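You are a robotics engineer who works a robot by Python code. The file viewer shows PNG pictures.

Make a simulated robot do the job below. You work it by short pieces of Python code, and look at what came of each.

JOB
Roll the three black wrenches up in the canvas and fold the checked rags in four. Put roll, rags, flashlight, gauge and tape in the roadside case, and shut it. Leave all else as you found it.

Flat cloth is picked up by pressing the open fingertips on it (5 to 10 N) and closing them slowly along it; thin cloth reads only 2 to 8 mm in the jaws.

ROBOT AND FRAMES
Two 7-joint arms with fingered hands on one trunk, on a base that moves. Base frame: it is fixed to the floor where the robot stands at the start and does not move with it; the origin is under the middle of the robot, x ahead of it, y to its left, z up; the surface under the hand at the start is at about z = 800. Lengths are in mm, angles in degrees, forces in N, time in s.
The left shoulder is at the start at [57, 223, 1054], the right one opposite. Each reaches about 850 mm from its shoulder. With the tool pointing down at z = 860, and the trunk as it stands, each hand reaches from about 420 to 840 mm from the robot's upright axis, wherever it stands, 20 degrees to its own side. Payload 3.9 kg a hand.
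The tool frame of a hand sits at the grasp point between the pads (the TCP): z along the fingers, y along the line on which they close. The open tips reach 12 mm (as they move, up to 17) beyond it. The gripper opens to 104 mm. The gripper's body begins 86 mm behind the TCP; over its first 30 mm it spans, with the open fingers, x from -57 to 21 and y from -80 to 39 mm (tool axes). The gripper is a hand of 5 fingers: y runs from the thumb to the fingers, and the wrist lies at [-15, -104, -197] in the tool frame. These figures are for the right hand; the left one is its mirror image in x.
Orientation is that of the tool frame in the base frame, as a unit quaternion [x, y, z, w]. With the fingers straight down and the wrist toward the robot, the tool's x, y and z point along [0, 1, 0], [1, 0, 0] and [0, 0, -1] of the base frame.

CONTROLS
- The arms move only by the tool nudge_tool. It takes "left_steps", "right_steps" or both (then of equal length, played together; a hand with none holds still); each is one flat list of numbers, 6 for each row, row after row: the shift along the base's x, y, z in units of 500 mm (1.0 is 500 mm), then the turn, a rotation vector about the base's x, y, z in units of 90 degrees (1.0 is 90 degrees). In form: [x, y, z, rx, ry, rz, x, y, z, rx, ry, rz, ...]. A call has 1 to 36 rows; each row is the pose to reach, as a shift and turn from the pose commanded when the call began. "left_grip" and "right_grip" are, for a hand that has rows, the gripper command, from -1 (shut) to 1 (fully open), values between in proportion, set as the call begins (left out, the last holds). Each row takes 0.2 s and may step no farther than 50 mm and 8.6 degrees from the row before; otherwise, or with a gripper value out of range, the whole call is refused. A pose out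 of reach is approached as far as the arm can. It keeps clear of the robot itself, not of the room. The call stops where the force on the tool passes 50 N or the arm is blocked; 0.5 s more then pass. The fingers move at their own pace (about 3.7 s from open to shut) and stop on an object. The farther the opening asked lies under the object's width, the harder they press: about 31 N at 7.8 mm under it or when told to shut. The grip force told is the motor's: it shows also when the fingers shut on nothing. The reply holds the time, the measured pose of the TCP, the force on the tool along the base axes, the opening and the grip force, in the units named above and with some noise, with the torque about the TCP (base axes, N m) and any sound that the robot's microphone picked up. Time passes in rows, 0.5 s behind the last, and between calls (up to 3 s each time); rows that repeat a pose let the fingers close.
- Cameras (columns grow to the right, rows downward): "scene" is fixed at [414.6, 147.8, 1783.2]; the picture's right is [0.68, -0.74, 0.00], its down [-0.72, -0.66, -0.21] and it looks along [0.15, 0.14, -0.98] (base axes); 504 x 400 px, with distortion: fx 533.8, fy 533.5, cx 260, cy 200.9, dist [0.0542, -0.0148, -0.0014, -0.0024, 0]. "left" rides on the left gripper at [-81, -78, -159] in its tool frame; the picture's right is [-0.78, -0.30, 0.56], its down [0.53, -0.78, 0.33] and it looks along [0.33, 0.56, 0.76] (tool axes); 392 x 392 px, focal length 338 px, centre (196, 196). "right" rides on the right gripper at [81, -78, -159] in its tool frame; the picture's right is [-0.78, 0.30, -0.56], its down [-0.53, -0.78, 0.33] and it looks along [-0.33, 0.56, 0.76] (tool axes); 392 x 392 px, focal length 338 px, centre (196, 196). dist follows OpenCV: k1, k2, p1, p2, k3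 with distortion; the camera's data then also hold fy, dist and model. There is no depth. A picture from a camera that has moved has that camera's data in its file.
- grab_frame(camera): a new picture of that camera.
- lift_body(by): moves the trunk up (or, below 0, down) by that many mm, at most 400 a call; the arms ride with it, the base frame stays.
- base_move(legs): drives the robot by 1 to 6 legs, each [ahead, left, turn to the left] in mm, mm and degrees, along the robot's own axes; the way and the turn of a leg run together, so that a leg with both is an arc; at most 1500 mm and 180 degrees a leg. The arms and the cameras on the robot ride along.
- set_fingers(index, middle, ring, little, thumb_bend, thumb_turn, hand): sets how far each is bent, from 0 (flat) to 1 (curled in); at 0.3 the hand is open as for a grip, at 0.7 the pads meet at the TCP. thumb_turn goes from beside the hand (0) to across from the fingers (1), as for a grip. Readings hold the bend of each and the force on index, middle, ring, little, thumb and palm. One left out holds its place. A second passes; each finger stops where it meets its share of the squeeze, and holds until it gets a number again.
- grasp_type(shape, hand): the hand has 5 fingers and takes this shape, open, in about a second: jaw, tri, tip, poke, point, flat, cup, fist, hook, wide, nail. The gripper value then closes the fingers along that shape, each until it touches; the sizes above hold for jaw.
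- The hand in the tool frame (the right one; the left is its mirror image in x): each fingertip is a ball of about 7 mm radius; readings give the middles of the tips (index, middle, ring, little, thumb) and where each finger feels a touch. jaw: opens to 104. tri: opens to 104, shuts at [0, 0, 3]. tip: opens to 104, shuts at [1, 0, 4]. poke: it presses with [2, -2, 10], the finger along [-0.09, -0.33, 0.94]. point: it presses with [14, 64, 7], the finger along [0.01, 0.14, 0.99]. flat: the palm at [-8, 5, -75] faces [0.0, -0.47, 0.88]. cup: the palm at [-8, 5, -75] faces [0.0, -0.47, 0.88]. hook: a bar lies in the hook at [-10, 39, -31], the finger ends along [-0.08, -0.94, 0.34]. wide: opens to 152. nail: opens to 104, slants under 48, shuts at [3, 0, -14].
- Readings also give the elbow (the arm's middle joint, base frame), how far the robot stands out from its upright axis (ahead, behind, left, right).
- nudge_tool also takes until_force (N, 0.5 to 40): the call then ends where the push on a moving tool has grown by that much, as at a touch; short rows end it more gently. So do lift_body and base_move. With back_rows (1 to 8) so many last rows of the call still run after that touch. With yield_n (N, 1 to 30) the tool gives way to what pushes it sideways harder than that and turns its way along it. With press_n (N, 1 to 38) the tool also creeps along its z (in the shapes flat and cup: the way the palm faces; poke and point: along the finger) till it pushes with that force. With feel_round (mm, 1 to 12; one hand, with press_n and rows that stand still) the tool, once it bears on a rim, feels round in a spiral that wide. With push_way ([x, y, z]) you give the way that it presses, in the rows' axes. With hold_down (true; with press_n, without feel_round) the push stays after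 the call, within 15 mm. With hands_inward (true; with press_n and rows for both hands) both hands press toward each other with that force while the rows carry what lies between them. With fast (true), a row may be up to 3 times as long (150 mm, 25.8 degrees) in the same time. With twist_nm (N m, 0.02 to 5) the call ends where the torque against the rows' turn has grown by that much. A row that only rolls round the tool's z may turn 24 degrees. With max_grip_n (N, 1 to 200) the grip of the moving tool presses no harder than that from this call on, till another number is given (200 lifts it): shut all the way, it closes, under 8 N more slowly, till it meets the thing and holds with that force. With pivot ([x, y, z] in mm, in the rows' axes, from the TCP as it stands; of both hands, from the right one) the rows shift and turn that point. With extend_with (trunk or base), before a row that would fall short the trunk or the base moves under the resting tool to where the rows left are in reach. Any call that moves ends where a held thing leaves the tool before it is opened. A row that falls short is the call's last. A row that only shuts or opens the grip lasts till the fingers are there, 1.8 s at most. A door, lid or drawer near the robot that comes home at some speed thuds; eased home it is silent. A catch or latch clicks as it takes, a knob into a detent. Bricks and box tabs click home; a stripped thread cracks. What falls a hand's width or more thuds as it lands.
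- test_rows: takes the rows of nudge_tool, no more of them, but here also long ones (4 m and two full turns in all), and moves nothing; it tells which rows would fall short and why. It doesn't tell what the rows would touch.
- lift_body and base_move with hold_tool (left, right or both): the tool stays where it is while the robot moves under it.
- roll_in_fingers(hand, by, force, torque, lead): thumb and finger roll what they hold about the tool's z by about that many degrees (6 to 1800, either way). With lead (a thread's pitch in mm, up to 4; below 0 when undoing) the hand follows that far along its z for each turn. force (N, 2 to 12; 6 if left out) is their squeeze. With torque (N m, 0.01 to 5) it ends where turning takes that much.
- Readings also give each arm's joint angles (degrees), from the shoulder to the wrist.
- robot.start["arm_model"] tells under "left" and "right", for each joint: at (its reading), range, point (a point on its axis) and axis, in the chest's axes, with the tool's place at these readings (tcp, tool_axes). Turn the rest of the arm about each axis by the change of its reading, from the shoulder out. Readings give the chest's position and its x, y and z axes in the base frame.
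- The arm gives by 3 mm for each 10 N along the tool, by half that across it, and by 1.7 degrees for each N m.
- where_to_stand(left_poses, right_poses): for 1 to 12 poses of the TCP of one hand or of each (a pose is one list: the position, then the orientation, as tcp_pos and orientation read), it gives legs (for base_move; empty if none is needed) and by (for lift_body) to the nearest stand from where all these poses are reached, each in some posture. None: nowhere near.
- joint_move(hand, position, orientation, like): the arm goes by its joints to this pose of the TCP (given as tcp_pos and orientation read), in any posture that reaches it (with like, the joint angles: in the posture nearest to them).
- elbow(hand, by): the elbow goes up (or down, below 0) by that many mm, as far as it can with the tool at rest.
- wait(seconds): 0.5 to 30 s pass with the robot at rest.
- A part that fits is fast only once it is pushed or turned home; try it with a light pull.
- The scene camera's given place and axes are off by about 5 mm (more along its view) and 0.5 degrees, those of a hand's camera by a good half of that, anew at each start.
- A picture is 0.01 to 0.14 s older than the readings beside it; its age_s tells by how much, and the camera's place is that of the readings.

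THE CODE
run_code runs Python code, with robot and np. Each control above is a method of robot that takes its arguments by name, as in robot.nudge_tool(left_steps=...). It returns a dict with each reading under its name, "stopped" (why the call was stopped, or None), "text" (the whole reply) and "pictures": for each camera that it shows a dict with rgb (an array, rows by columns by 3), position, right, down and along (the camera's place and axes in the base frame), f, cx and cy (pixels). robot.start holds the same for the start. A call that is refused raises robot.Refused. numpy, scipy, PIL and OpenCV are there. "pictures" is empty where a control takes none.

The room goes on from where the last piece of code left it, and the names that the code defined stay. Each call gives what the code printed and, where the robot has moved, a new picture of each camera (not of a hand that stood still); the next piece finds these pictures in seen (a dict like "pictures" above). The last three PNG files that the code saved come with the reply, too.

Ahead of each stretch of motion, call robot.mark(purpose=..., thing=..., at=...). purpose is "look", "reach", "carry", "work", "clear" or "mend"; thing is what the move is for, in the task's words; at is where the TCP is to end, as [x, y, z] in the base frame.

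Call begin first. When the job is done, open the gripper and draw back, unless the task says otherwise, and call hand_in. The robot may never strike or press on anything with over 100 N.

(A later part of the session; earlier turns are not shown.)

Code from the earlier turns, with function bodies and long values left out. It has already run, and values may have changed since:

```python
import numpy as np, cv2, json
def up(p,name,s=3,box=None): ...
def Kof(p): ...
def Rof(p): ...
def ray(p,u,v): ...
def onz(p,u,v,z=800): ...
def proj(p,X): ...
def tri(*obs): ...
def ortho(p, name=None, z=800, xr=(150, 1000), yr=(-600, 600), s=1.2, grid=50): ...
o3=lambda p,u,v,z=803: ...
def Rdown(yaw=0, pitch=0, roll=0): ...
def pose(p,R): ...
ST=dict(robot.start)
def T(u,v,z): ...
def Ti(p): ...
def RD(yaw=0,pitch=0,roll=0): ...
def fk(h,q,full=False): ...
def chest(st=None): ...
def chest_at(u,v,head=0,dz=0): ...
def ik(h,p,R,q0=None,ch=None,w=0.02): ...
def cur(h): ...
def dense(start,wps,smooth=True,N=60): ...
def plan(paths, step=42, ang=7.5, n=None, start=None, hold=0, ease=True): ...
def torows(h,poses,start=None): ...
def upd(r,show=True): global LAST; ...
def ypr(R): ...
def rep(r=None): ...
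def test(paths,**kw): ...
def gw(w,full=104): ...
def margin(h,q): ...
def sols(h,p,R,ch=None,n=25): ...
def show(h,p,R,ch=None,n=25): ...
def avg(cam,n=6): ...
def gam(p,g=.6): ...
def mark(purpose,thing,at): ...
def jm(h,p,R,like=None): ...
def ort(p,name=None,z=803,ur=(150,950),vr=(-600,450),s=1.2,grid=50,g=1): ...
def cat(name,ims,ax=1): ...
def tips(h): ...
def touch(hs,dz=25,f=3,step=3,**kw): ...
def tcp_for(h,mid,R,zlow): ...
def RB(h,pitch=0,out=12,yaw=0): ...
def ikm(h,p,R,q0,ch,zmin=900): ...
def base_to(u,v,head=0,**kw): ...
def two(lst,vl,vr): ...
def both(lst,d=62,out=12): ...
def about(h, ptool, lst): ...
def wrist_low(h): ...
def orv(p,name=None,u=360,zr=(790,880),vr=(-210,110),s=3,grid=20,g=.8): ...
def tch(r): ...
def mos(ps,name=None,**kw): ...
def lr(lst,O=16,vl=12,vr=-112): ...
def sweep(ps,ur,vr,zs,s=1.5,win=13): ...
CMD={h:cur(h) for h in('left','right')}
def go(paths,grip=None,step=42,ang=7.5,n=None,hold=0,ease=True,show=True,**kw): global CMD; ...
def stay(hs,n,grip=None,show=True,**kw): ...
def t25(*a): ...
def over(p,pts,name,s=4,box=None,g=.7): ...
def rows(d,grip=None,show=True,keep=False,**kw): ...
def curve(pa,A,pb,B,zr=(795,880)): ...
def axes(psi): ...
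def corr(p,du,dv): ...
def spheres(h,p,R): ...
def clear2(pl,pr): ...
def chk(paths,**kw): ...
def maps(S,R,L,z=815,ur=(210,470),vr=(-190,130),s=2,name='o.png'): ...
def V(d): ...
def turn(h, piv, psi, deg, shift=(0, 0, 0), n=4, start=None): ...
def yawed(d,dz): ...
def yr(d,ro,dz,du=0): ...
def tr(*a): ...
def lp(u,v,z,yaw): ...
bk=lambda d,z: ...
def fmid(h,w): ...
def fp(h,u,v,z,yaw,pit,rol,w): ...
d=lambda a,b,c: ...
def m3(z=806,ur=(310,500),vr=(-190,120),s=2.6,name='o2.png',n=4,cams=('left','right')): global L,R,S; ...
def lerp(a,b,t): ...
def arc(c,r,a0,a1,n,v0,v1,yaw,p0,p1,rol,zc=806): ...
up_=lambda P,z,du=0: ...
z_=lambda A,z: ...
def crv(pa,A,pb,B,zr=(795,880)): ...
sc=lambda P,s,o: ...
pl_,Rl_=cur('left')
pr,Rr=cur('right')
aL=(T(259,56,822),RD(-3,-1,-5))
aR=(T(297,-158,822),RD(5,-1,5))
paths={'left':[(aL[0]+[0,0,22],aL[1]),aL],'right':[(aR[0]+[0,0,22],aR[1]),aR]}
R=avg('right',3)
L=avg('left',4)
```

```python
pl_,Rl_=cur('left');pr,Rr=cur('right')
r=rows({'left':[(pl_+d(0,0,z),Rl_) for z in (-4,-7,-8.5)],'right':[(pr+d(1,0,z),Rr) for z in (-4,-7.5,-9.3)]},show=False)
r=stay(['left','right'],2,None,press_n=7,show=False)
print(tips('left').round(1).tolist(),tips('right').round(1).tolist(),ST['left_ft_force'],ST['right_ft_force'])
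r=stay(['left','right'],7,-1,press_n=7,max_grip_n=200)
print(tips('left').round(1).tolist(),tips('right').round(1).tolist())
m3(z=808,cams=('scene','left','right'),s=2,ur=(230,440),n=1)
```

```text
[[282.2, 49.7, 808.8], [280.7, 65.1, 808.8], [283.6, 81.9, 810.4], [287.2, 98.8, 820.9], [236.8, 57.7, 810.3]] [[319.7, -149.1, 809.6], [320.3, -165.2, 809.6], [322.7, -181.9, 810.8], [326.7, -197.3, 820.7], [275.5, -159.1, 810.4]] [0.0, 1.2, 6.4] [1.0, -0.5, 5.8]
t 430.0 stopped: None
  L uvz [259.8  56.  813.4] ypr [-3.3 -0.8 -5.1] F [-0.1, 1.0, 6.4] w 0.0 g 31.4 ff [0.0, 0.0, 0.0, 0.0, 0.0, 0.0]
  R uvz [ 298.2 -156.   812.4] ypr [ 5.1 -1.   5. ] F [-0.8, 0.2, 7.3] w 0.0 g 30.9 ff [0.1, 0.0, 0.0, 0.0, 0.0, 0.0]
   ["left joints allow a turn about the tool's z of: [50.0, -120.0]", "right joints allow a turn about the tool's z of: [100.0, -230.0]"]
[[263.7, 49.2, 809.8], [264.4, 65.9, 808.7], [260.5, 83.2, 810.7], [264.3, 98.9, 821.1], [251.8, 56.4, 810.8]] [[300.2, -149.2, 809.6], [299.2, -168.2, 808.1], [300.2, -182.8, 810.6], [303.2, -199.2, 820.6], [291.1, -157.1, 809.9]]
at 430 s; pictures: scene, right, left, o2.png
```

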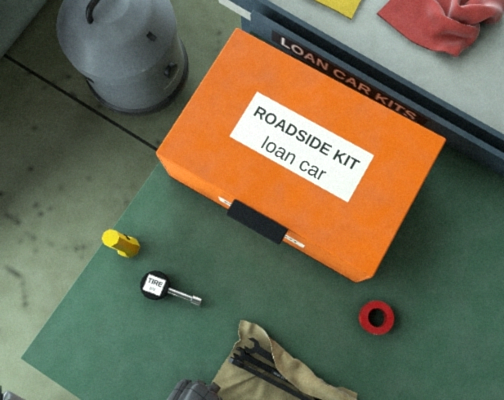

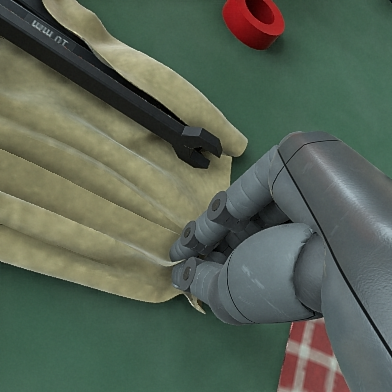

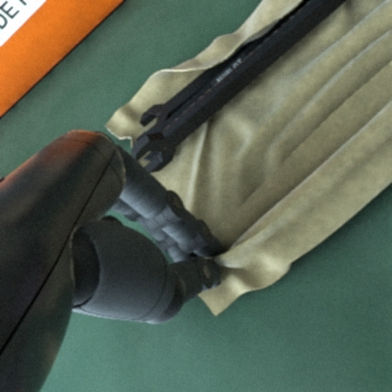

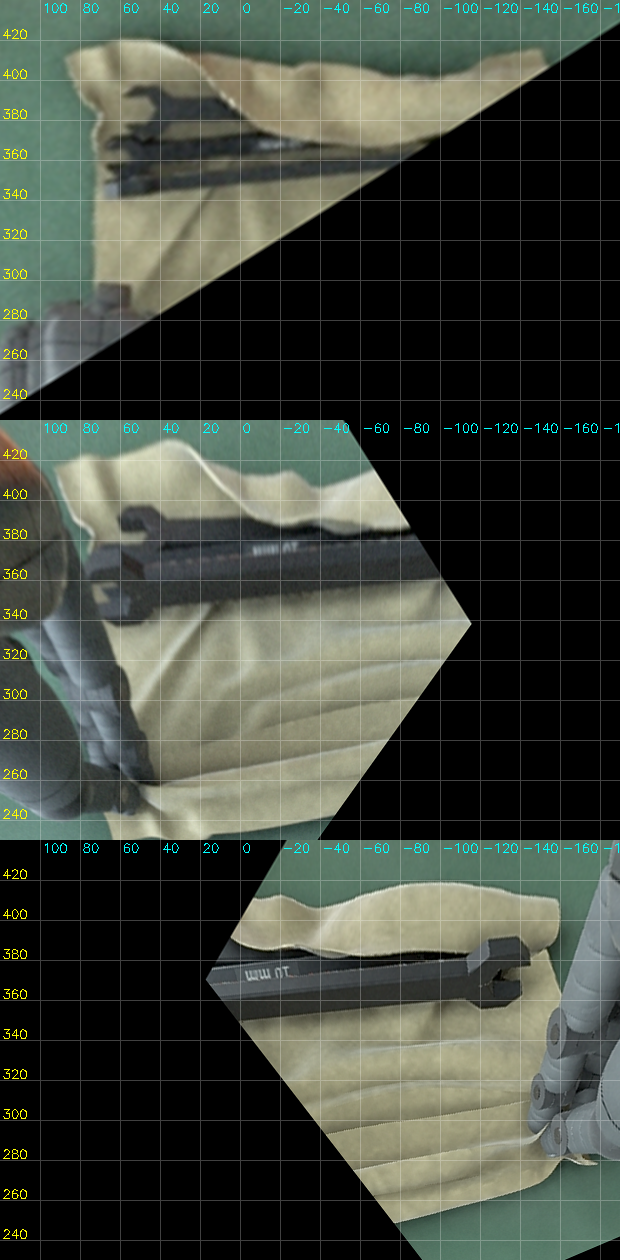

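```python
Ls=[(T(u,v,z),RD(y,p,-5)) for u,v,z,y,p in ((266,56,824,-3,-1),(274,57,838,-3,-2),(287,58,853,-2,-3),(304,59,866,-2,-5),(324,60,875,-1,-8),(345,61,878,0,-11),(365,62,874,0,-15),(382,63,864,1,-19),(395,64,851,1,-23),(401,64,840,1,-27),(402,64,837,1,-30))]
Rs=[(T(u,v,z),RD(y,p,5)) for u,v,z,y,p in ((302,-156,822,5,-1),(308,-156,834,5,-2),(318,-155,846,5,-3),(331,-154,856,5,-5),(346,-153,863,5,-8),(362,-152,866,5,-11),(378,-151,864,5,-15),(391,-150,857,5,-19),(401,-149,848,5,-23),(406,-148,840,5,-27),(407,-148,837,5,-30))]
print([clear2(a,b) for a,b in zip(Ls,Rs)])
print(robot.test_rows(left_steps=torows('left',Ls,cur('left')),right_steps=torows('right',Rs,cur('right')))['text'][:60])
mark('work','canvas',Rs[-1][0])
CMD['left']=cur('left');CMD['right']=cur('right')
r=rows({'left':Ls+Ls[-1:],'right':Rs+Rs[-1:]},keep=True)
m3(z=815,cams=('scene','left','right'),s=2,ur=(310,470),n=2)
up(gam(R,.8),'r.png',2.5);up(gam(L,.8),'l.png',2.5)
```

```text
[(44, 184), (44, 185), (41, 184), (40, 183), (38, 182), (35, 181), (34, 180), (32, 180), (31, 179), (30, 177), (29, 176)]
every row is in reach
left fingertips at the last pose, as n
t 432.8 stopped: None
  L uvz [401.3  63.7 833.7] ypr [  1.2 -30.2  -5. ] F [-0.1, 1.1, -0.4] w 0.0 g 31.4 ff [0.0, 0.1, 0.1, 0.0, 0.0, 0.0]
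  R uvz [ 406.5 -148.6  833.6] ypr [  4.9 -29.7   4.8] F [-0.1, 0.1, -0.1] w 0.0 g 31.5 ff [0.1, 0.1, 0.0, 0.1, 0.1, 0.0]
   ["left joints allow a turn about the tool's z of: [90.0, -90.0]", "right joints allow a turn about the tool's z of: [80.0, -80.0]"]
at 433 s; pictures: scene, right, left, o2.png, r.png, l.png
```

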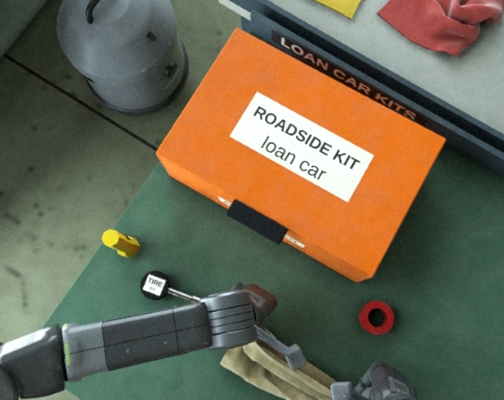

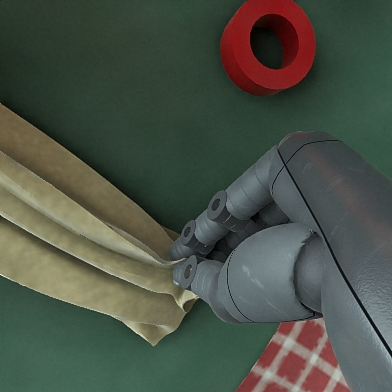

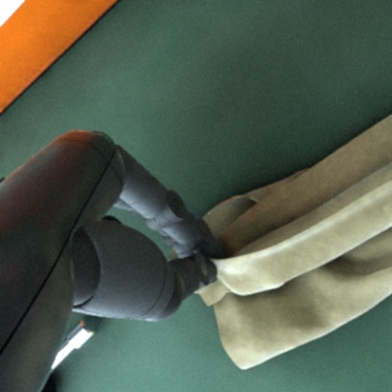

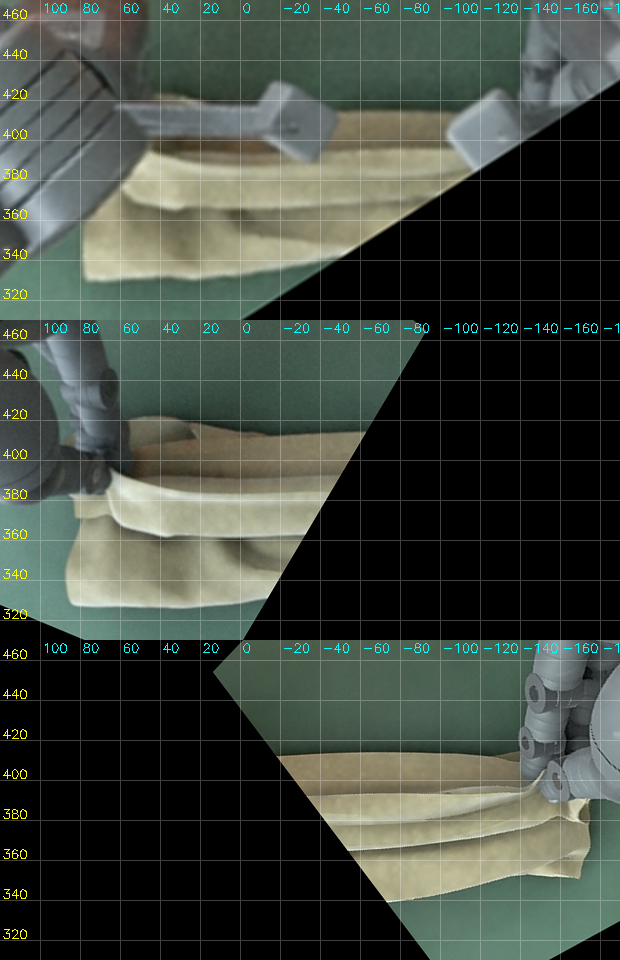

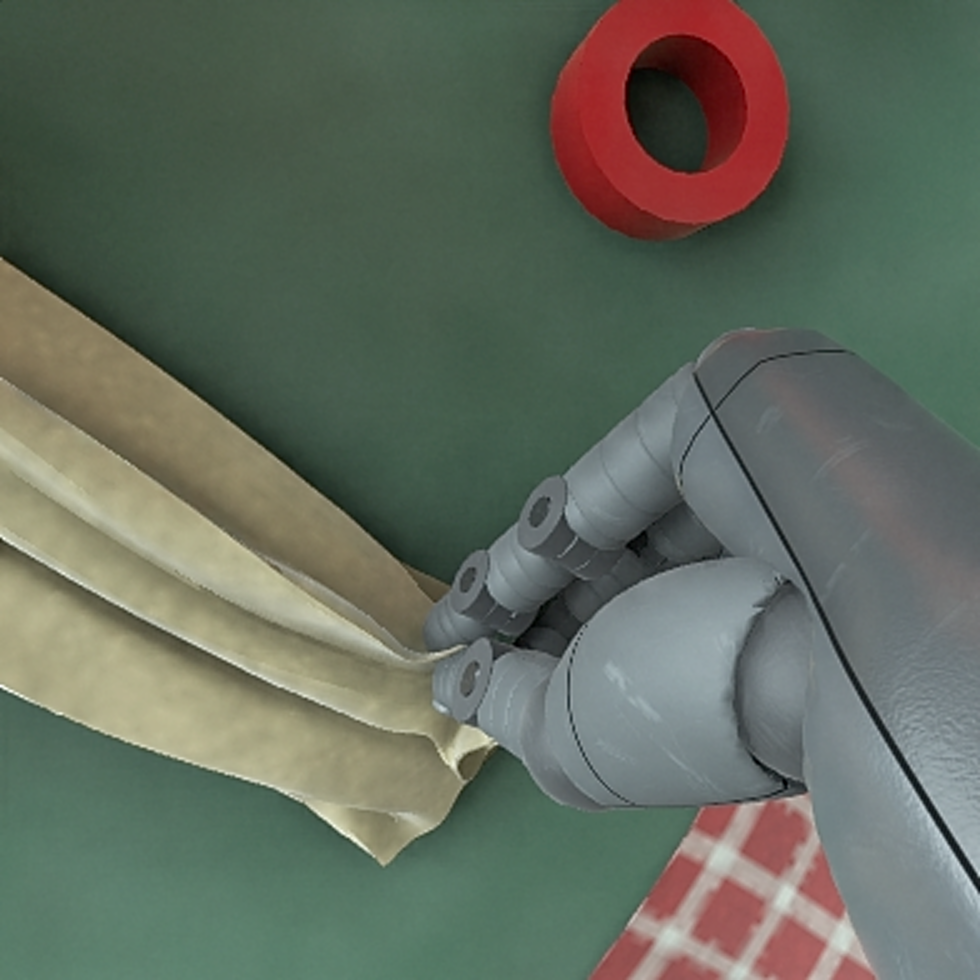

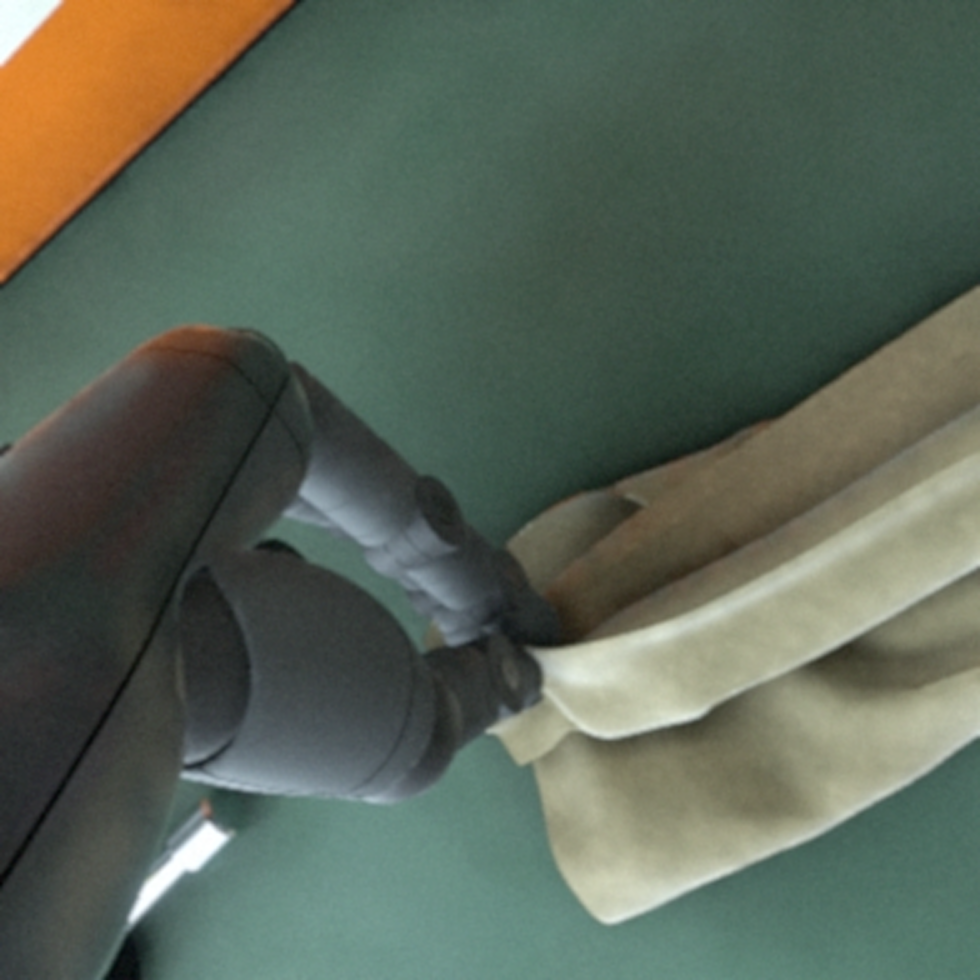

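```python
Ls=[(T(u,64,z),RD(1,p,-5)) for u,z,p in ((406,832,-29),(411,828,-27),(415,823,-25),(417,819,-24),(417,819,-24))]
Rs=[(T(u,-149,z),RD(4,p,5)) for u,z,p in ((411,832,-29),(415,828,-27),(418,823,-25),(420,819,-24),(420,819,-24))]
r=rows({'left':Ls,'right':Rs})
print(tips('left').round(1).tolist(),tips('right').round(1).tolist())
m3(z=812,cams=('scene','left','right'),s=2,ur=(310,470),n=2)
up(gam(R,.8),'r.png',2.5);up(gam(L,.8),'l.png',2.5)
```

```text
t 434.0 stopped: None
  L uvz [417.2  63.7 819. ] ypr [  1.2 -24.3  -4.8] F [-0.3, 1.0, -0.5] w 0.0 g 31.2 ff [0.1, 0.0, 0.0, 0.0, 0.1, 0.0]
  R uvz [ 420.5 -149.2  819.4] ypr [  4.2 -24.3   5.5] F [-0.4, 0.1, 0.2] w 0.0 g 30.7 ff [0.0, 0.0, 0.1, 0.1, 0.1, 0.0]
   ["left joints allow a turn about the tool's z of: [90.0, -90.0]", "right joints allow a turn about the tool's z of: [90.0, -80.0]"]
[[418.7, 56.0, 815.3], [420.6, 69.2, 812.8], [415.8, 91.0, 816.7], [422.8, 106.8, 825.2], [410.4, 63.8, 818.5]] [[421.7, -142.6, 814.5], [422.8, -161.7, 814.9], [422.3, -176.0, 817.4], [429.4, -192.1, 825.8], [415.0, -149.0, 819.0]]
at 436 s; pictures: scene, right, left, o2.png, r.png, l.png
```

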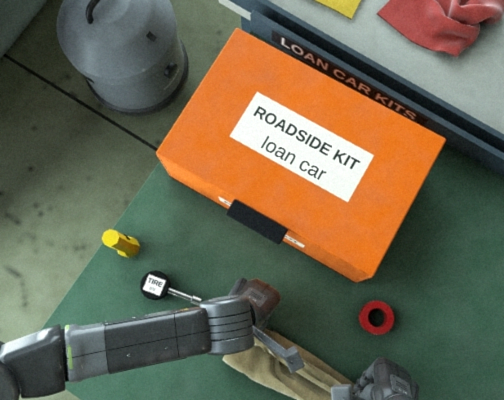

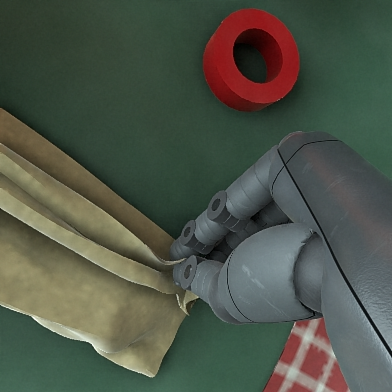

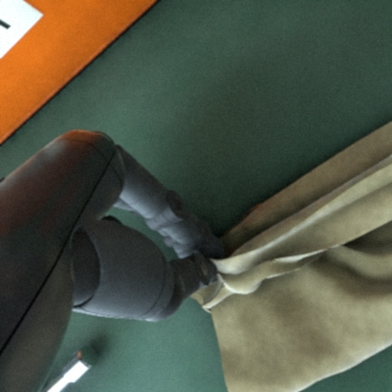

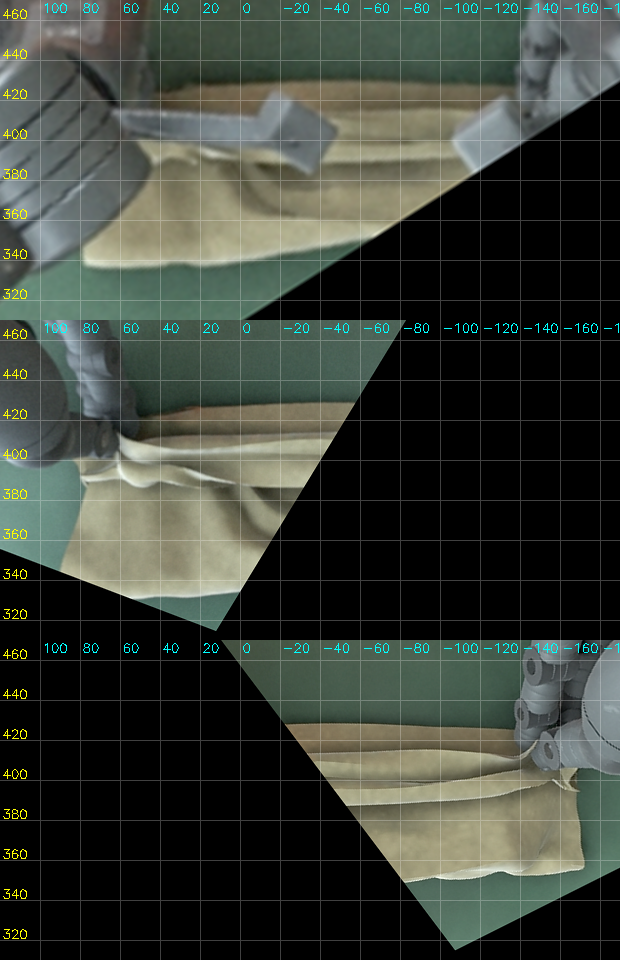

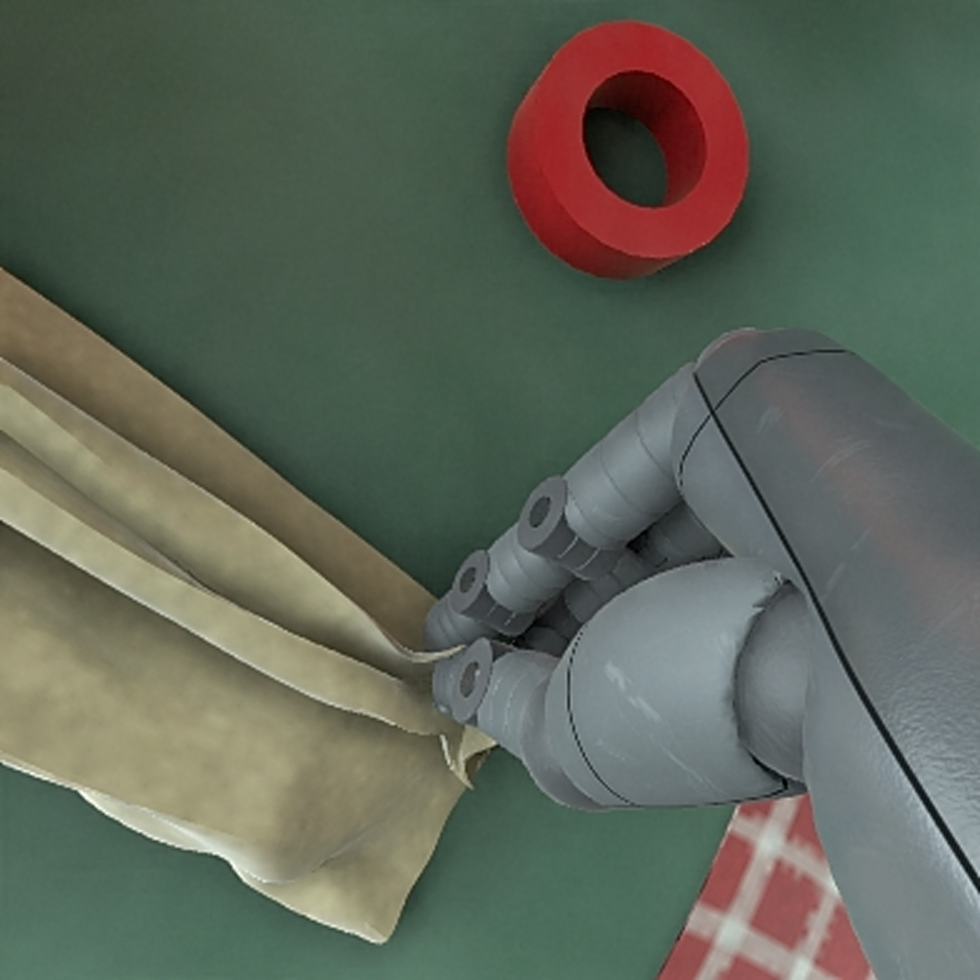

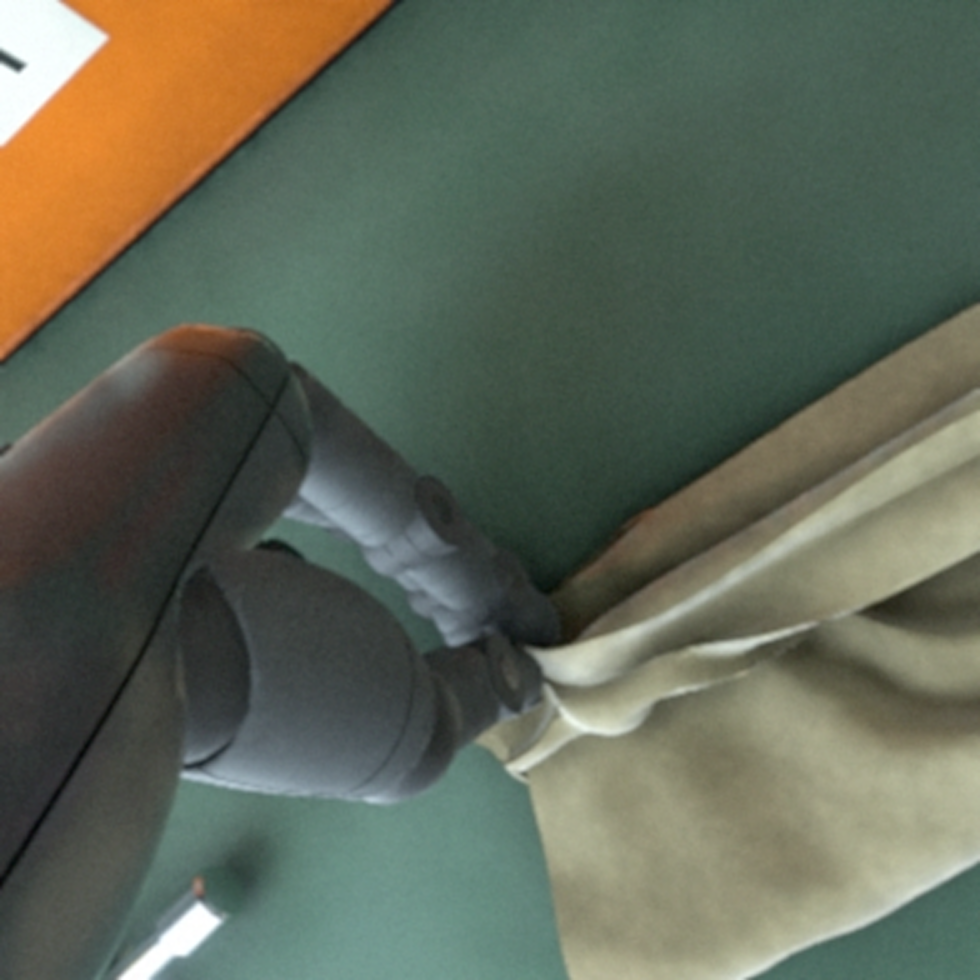

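```python
pl_,Rl_=cur('left');pr,Rr=cur('right')
CMD['left']=cur('left');CMD['right']=cur('right')
r=rows({'left':[(pl_+d(a,0,b),Rl_) for a,b in ((5,-1),(9,-3),(10,-5.3),(10,-5.3))],'right':[(pr+d(a,0,b),Rr) for a,b in ((3,-2),(6,-5),(7,-7.3),(7,-7.3))]},keep=True)
print(tips('left').round(1).tolist(),tips('right').round(1).tolist())
```

```text
t 440.4 stopped: None
  L uvz [426.9  64.  814.5] ypr [  1.  -24.3  -4.9] F [-0.7, 1.5, 2.4] w 0.0 g 30.7 ff [0.0, 0.1, 0.0, 0.1, 0.1, 0.0]
  R uvz [ 428.  -148.8  813.4] ypr [  4.1 -24.1   5.7] F [-1.2, -0.2, 3.3] w 0.0 g 31.0 ff [0.0, 0.0, 0.1, 0.0, 0.1, 0.0]
   ["left joints allow a turn about the tool's z of: [90.0, -80.0]", "right joints allow a turn about the tool's z of: [90.0, -80.0]"]
[[428.4, 56.3, 810.8], [430.4, 69.4, 808.3], [425.6, 91.3, 812.2], [432.6, 107.1, 820.7], [420.1, 64.1, 814.0]] [[429.2, -142.2, 808.5], [430.3, -161.3, 808.9], [429.8, -175.6, 811.4], [436.8, -191.7, 819.7], [422.5, -148.7, 812.9]]
at 440 s; pictures: scene, right, left
```

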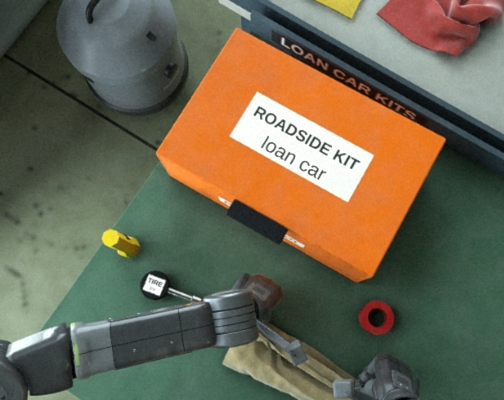

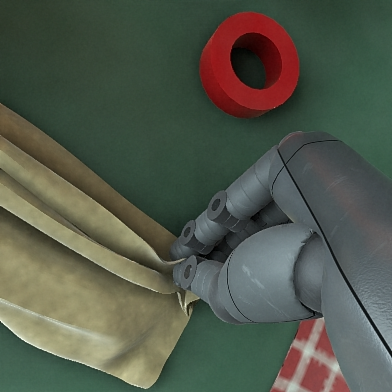

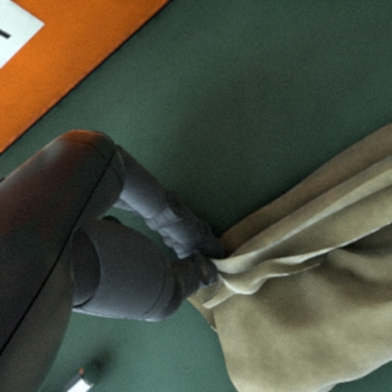

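```python
pl_,Rl_=CMD['left'];pr,Rr=CMD['right']
k=(0.6,1.8,3.2,4.2,4.4)
r=rows({'left':[(pl_+d(0,0,b),Rl_) for b in k],'right':[(pr+d(0,0,b),Rr) for b in k]},grip={'left':gw(21),'right':gw(21)},keep=True)
print(tips('left').round(1).tolist(),tips('right').round(1).tolist())
R=avg('right',2);L=avg('left',3)
up(gam(R,.8),'r.png',2.5);up(gam(L,.8),'l.png',2.5)
```

```text
t 443.2 stopped: None
  L uvz [427.1  64.4 818.5] ypr [  1.  -24.2  -4.8] F [-0.1, 0.7, 1.6] w 20.6 g 0.1 ff [0.0, 0.9, 0.1, 0.1, 0.0, 0.1]
  R uvz [ 427.9 -149.5  816.9] ypr [  4.2 -24.1   5.5] F [-0.1, 0.0, 2.0] w 15.3 g 1.1 ff [0.1, 0.4, 0.0, 0.1, 0.0, 0.0]
   ["left joints allow a turn about the tool's z of: [90.0, -90.0]", "right joints allow a turn about the tool's z of: [80.0, -80.0]"]
[[442.4, 57.5, 807.9], [441.0, 74.5, 805.8], [443.0, 90.8, 808.7], [449.3, 107.1, 816.8], [408.8, 64.7, 823.4]] [[440.9, -142.8, 807.6], [440.6, -158.0, 807.6], [441.3, -175.6, 809.6], [448.4, -192.1, 817.4], [415.5, -150.5, 819.1]]
at 443 s; pictures: scene, right, left, r.png, l.png
```

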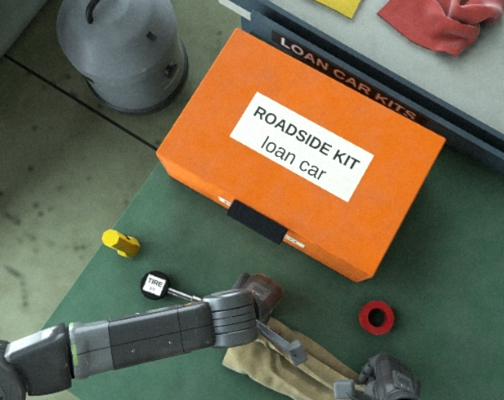

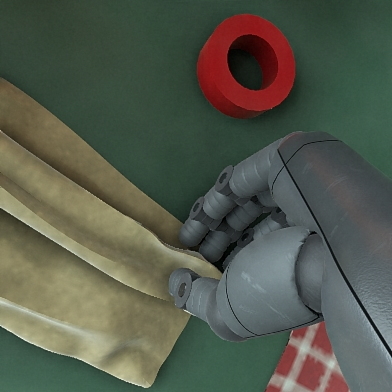

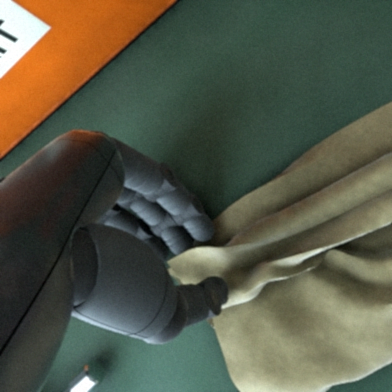

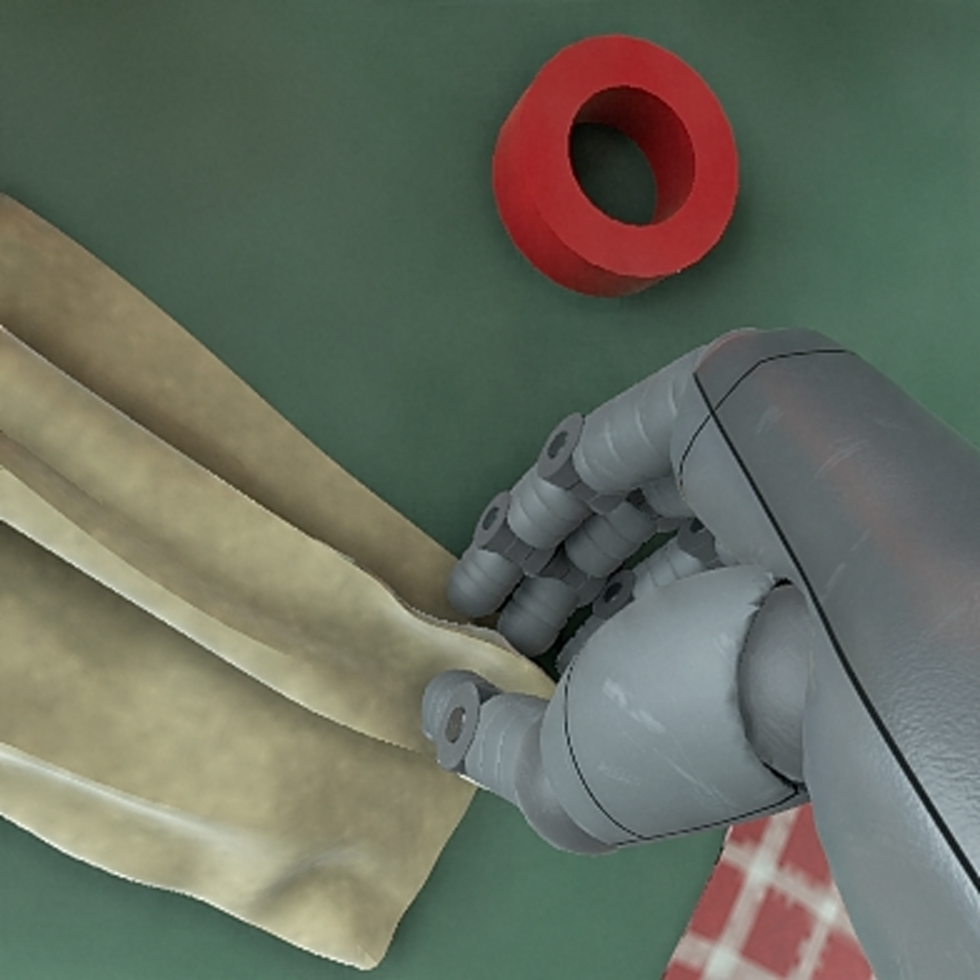

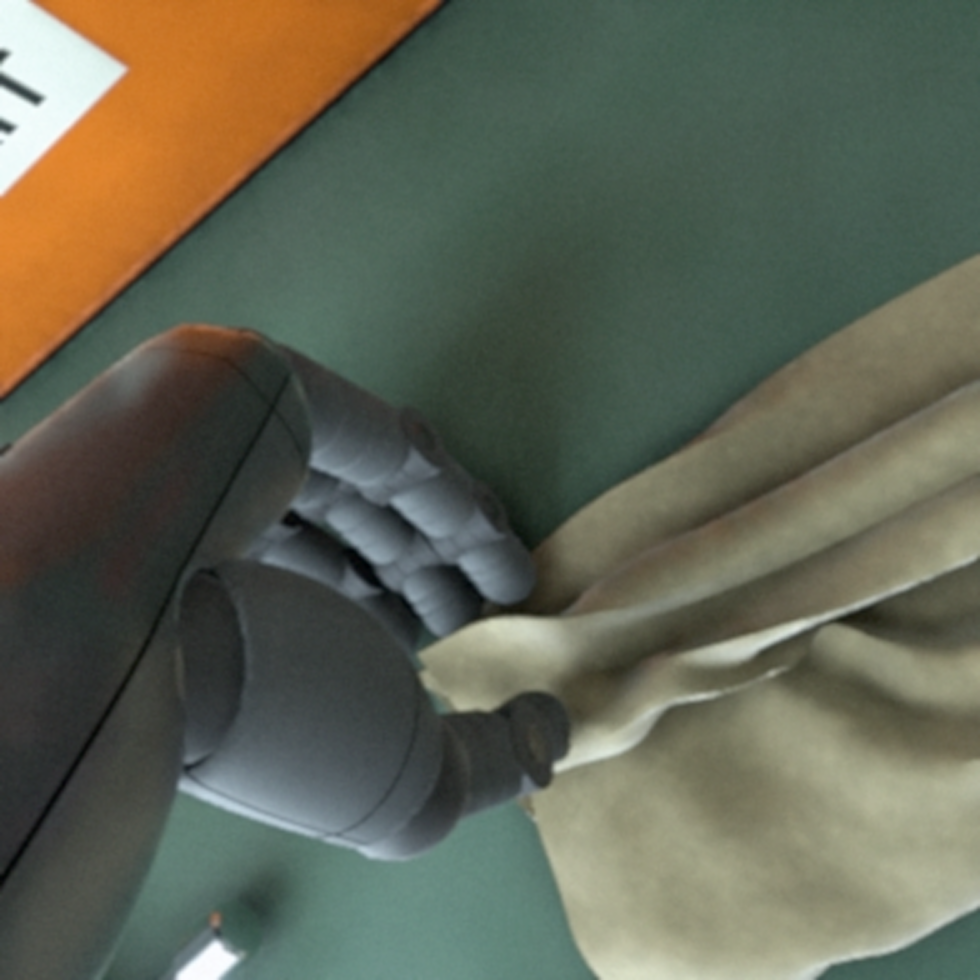

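```python
def stroke(h,a,b,n,w):
    p0=fp(h,*a,w);o=CMD[h][0]-p0[0]
    return [(lambda P:(P[0]+o,P[1]))(fp(h,*lerp(a,b,t),w)) for t in np.linspace(0,1,n+1)[1:]]
Ls=stroke('left',(441,74.5,806,1,-24.2,-4.8),(497,78,805.6,1,-15,-4.8),8,21)
Rs=stroke('right',(441,-158,807,4.2,-24.1,5.5),(491,-163,806.6,2,-15,5.5),8,21)
r=rows({'left':Ls,'right':Rs},keep=True)
print(tips('left').round(1).tolist(),tips('right').round(1).tolist())
m3(z=810,cams=('scene','left','right'),s=2,ur=(320,530),n=3)
up(gam(R,.8),'r.png',2.5);up(gam(L,.8),'l.png',2.5)
```

```text
t 445.3 stopped: None
  L uvz [480.2  66.5 816.8] ypr [  0.6 -14.9  -4.9] F [-1.3, 0.0, 4.3] w 19.3 g 0.2 ff [0.1, 1.3, 0.1, 0.0, 0.0, 0.0]
  R uvz [ 476.1 -152.6  814.9] ypr [  2.2 -14.9   5.2] F [-1.1, 0.7, 4.4] w 15.3 g 0.5 ff [0.1, 0.0, 0.0, 0.1, 0.0, 0.0]
   ["left joints allow a turn about the tool's z of: [70.0, -70.0]", "right joints allow a turn about the tool's z of: [80.0, -70.0]"]
[[495.4, 59.8, 809.5], [496.4, 76.7, 807.3], [497.4, 93.1, 809.7], [502.2, 109.3, 818.7], [461.4, 66.7, 818.7]] [[490.0, -145.8, 808.7], [489.7, -161.8, 807.7], [489.2, -179.3, 809.6], [494.2, -196.1, 818.4], [462.3, -153.8, 814.8]]
at 445 s; pictures: scene, right, left, o2.png, r.png, l.png
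```

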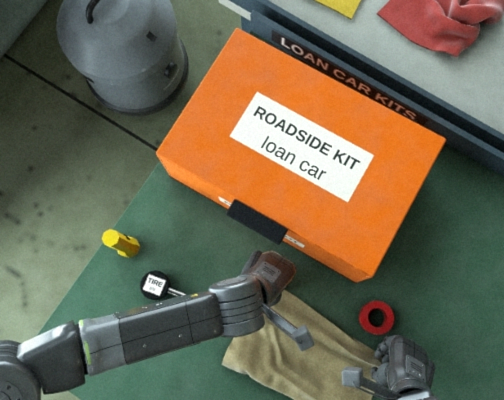

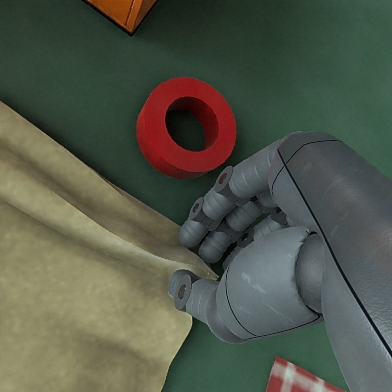

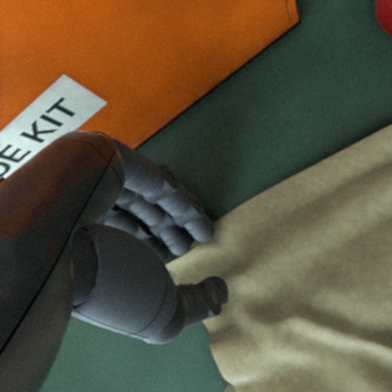

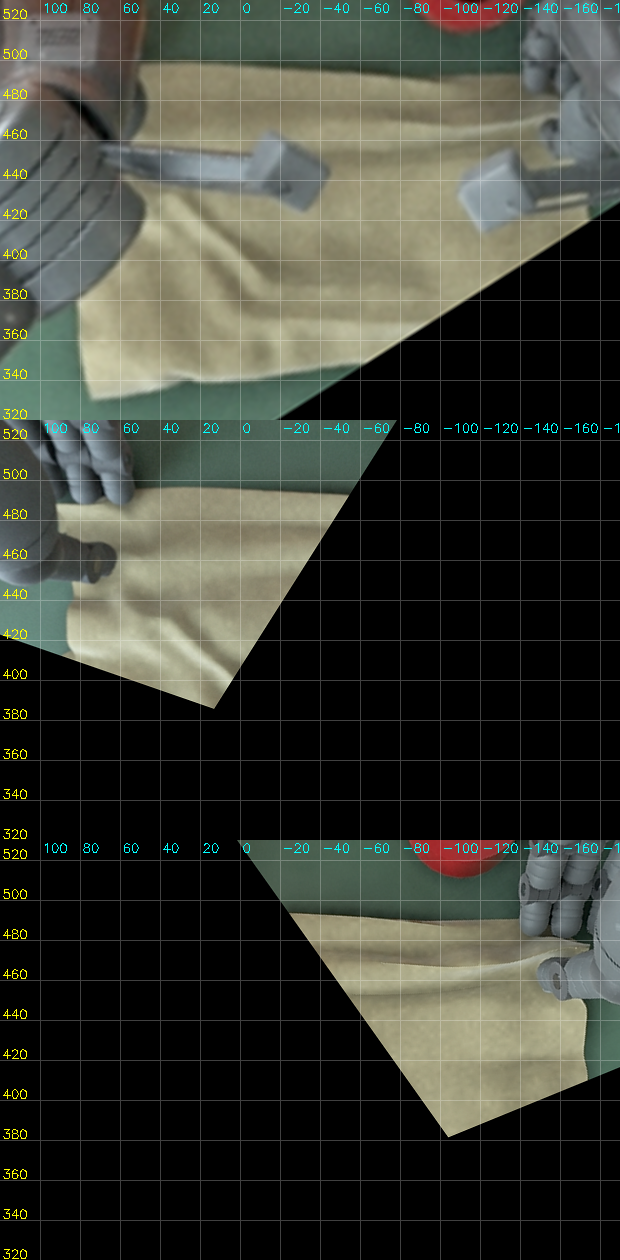

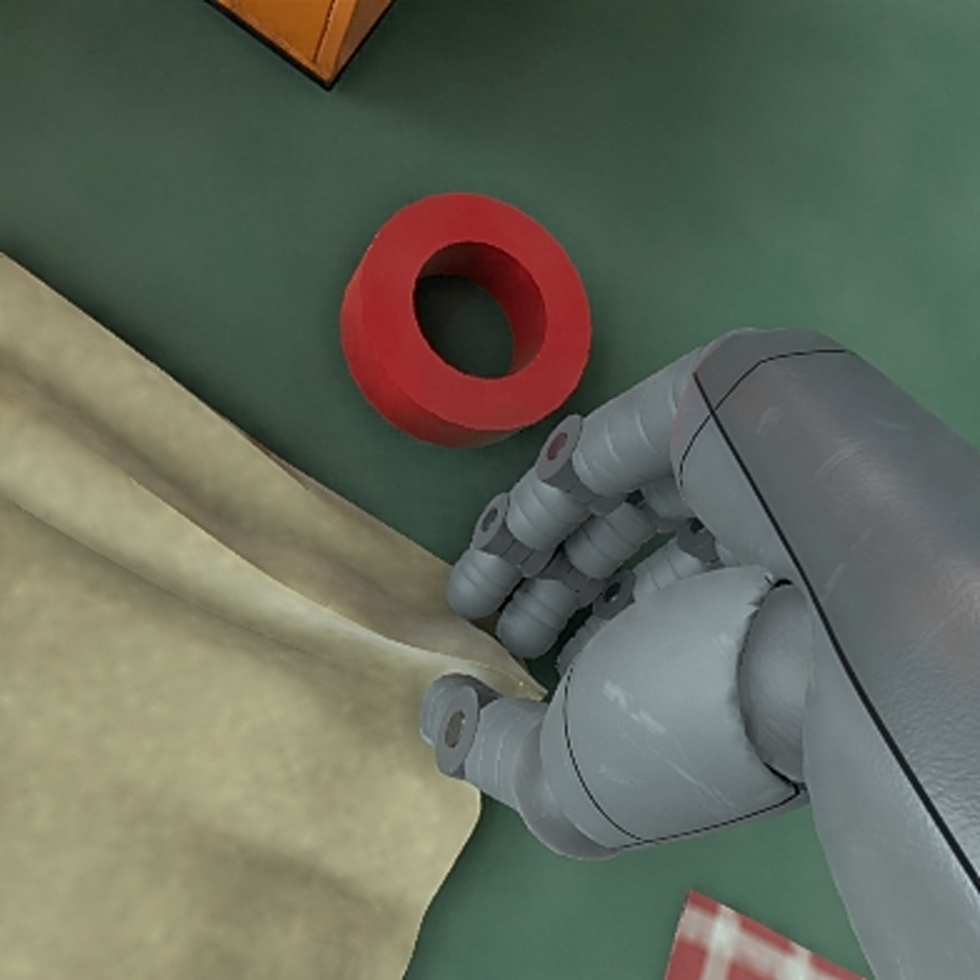

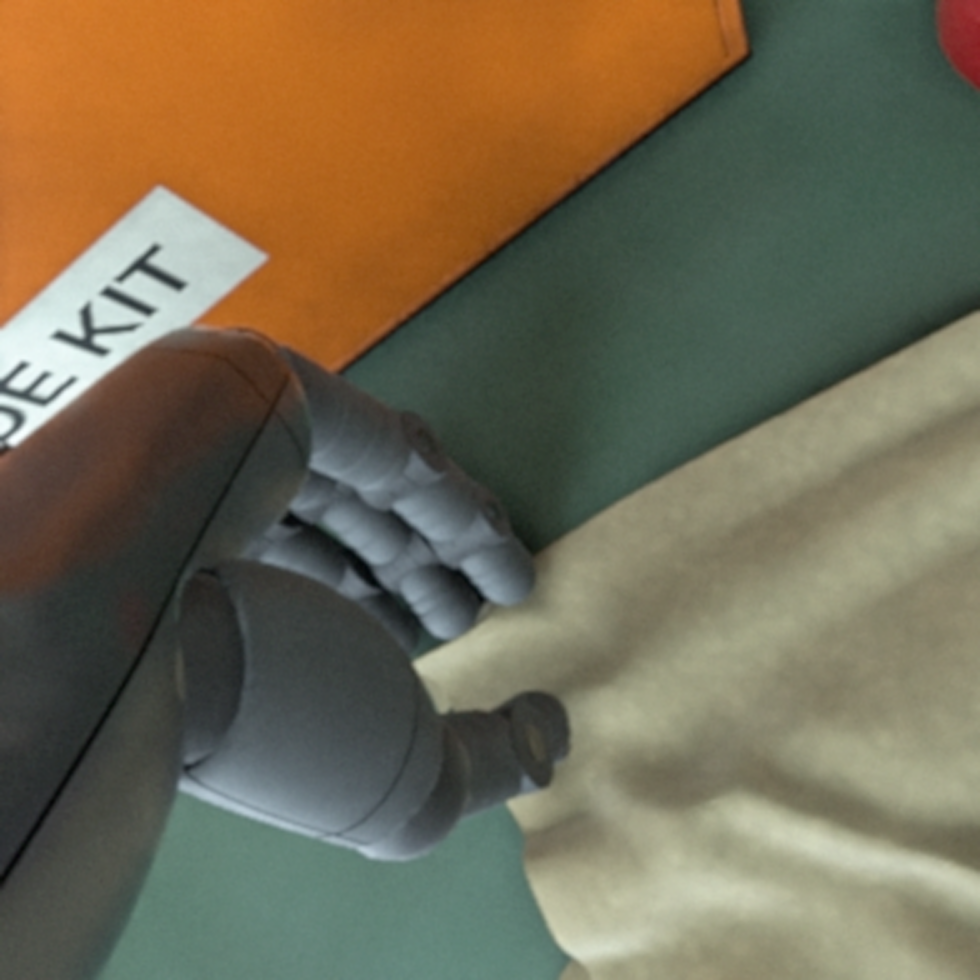

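```python
best=[]
for yl in (4,-4,-10):
  for yr in (4,10,16):
    for pl in (-8,-2,4):
      for pr_ in (-8,-2,4):
        for ro in (10,13):
            c=clear2((T(369,8,815),RD(yl,pl,-ro)),(T(378,-110,815),RD(yr,pr_,ro)))
            best.append((c,yl,yr,pl,pr_,ro))
best.sort(key=lambda x:-x[0][0])
for b in best[:14]: print(b)
for b in best:
    if b[1]==-4 and b[2]==10: print(b)
```

```text
((26, 84), -10, 16, 4, -8, 13)
((24, 84), -10, 16, -8, 4, 13)
((22, 88), -10, 10, 4, -8, 13)
((21, 85), -10, 16, 4, -2, 13)
((20, 92), -10, 4, 4, -8, 13)
((20, 85), -10, 16, -2, 4, 13)
((20, 87), -10, 16, 4, 4, 13)
((19, 88), -4, 16, -8, 4, 13)
((17, 82), -10, 16, -2, -8, 13)
((16, 94), 4, 16, -8, 4, 13)
((16, 88), -4, 16, 4, -8, 13)
((16, 84), -10, 16, -2, -2, 13)
((15, 82), -10, 16, -8, -2, 13)
((14, 88), -10, 10, -8, 4, 13)
((13, 92), -4, 10, 4, -8, 13)
((10, 92), -4, 10, -8, 4, 13)
((4, 93), -4, 10, 4, -2, 13)
((3, 91), -4, 10, -2, -8, 13)
((2, 93), -4, 10, -2, 4, 13)
((1, 91), -4, 10, -8, -2, 13)
((0, 92), -4, 10, -2, -2, 13)
((0, 94), -4, 10, 4, 4, 13)
((-1, 89), -4, 10, 4, -8, 10)
((-2, 89), -4, 10, -8, -8, 13)
((-4, 89), -4, 10, -8, 4, 10)
((-12, 90), -4, 10, 4, -2, 10)
((-13, 88), -4, 10, -2, -8, 10)
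((-15, 90), -4, 10, -2, 4, 10)
((-16, 88), -4, 10, -8, -2, 10)
((-17, 91), -4, 10, 4, 4, 10)
((-19, 89), -4, 10, -2, -2, 10)
((-20, 87), -4, 10, -8, -8, 10)
at 445 s; pictures: none, as the robot has not moved
```

```python
pl_,Rl_=cur('left');pr,Rr=cur('right')
cL=(T(370,11,850),RD(-4,2,-12));cR=(T(379,-119,850),RD(8,-4,12.5))
paths={'left':[(pl_+d(-1,0,14),Rl_),(T(455,55,858),RD(0,-11,-8)),cL],'right':[(pr+d(-1,0,14),Rr),(T(455,-146,858),RD(3,-12,8)),cR]}
chk(paths,step=26)
mark('reach','canvas roll',T(379,-119,815))
r=go(paths,grip={'left':gw(60),'right':gw(60)},step=26)
print(tips('left').round(1).tolist(),tips('right').round(1).tolist())
m3(z=812,cams=('scene','left','right'),s=2,ur=(320,520),n=4)
up(gam(R,.8),'r.png',2.5);up(gam(L,.8),'l.png',2.5)
```

```text
cam/body clearance [(38, 187), (40, 183), (36, 167), (28, 149), (20, 131), (12, 112), (9, 105)]
7 rows: every row is in reach
t 448.1 stopped: None
  L uvz [371.6  11.7 848.7] ypr [ -4.    2.1 -12. ] F [-0.1, 0.9, -0.1] w 59.6 g 0.0 ff [0.0, 0.0, 0.0, 0.0, 0.0, 0.0]
  R uvz [ 379.  -120.2  848.9] ypr [ 7.7 -4.1 12.7] F [-0.1, -0.2, 0.0] w 59.4 g 0.1 ff [0.0, 0.1, 0.0, 0.0, 0.0, 0.1]
   ["left joints allow a turn about the tool's z of: [40.0, -140.0]", "right joints allow a turn about the tool's z of: [140.0, -190.0]"]
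[[409.0, 3.3, 847.4], [409.3, 18.7, 843.5], [409.8, 36.0, 844.6], [412.9, 54.7, 854.0], [334.6, 13.6, 843.7]] [[413.9, -107.4, 843.5], [416.5, -124.1, 839.9], [421.0, -141.5, 840.7], [424.8, -157.5, 848.8], [341.4, -126.0, 848.4]]
at 448 s; pictures: scene, right, left, o2.png, r.png, l.png
```

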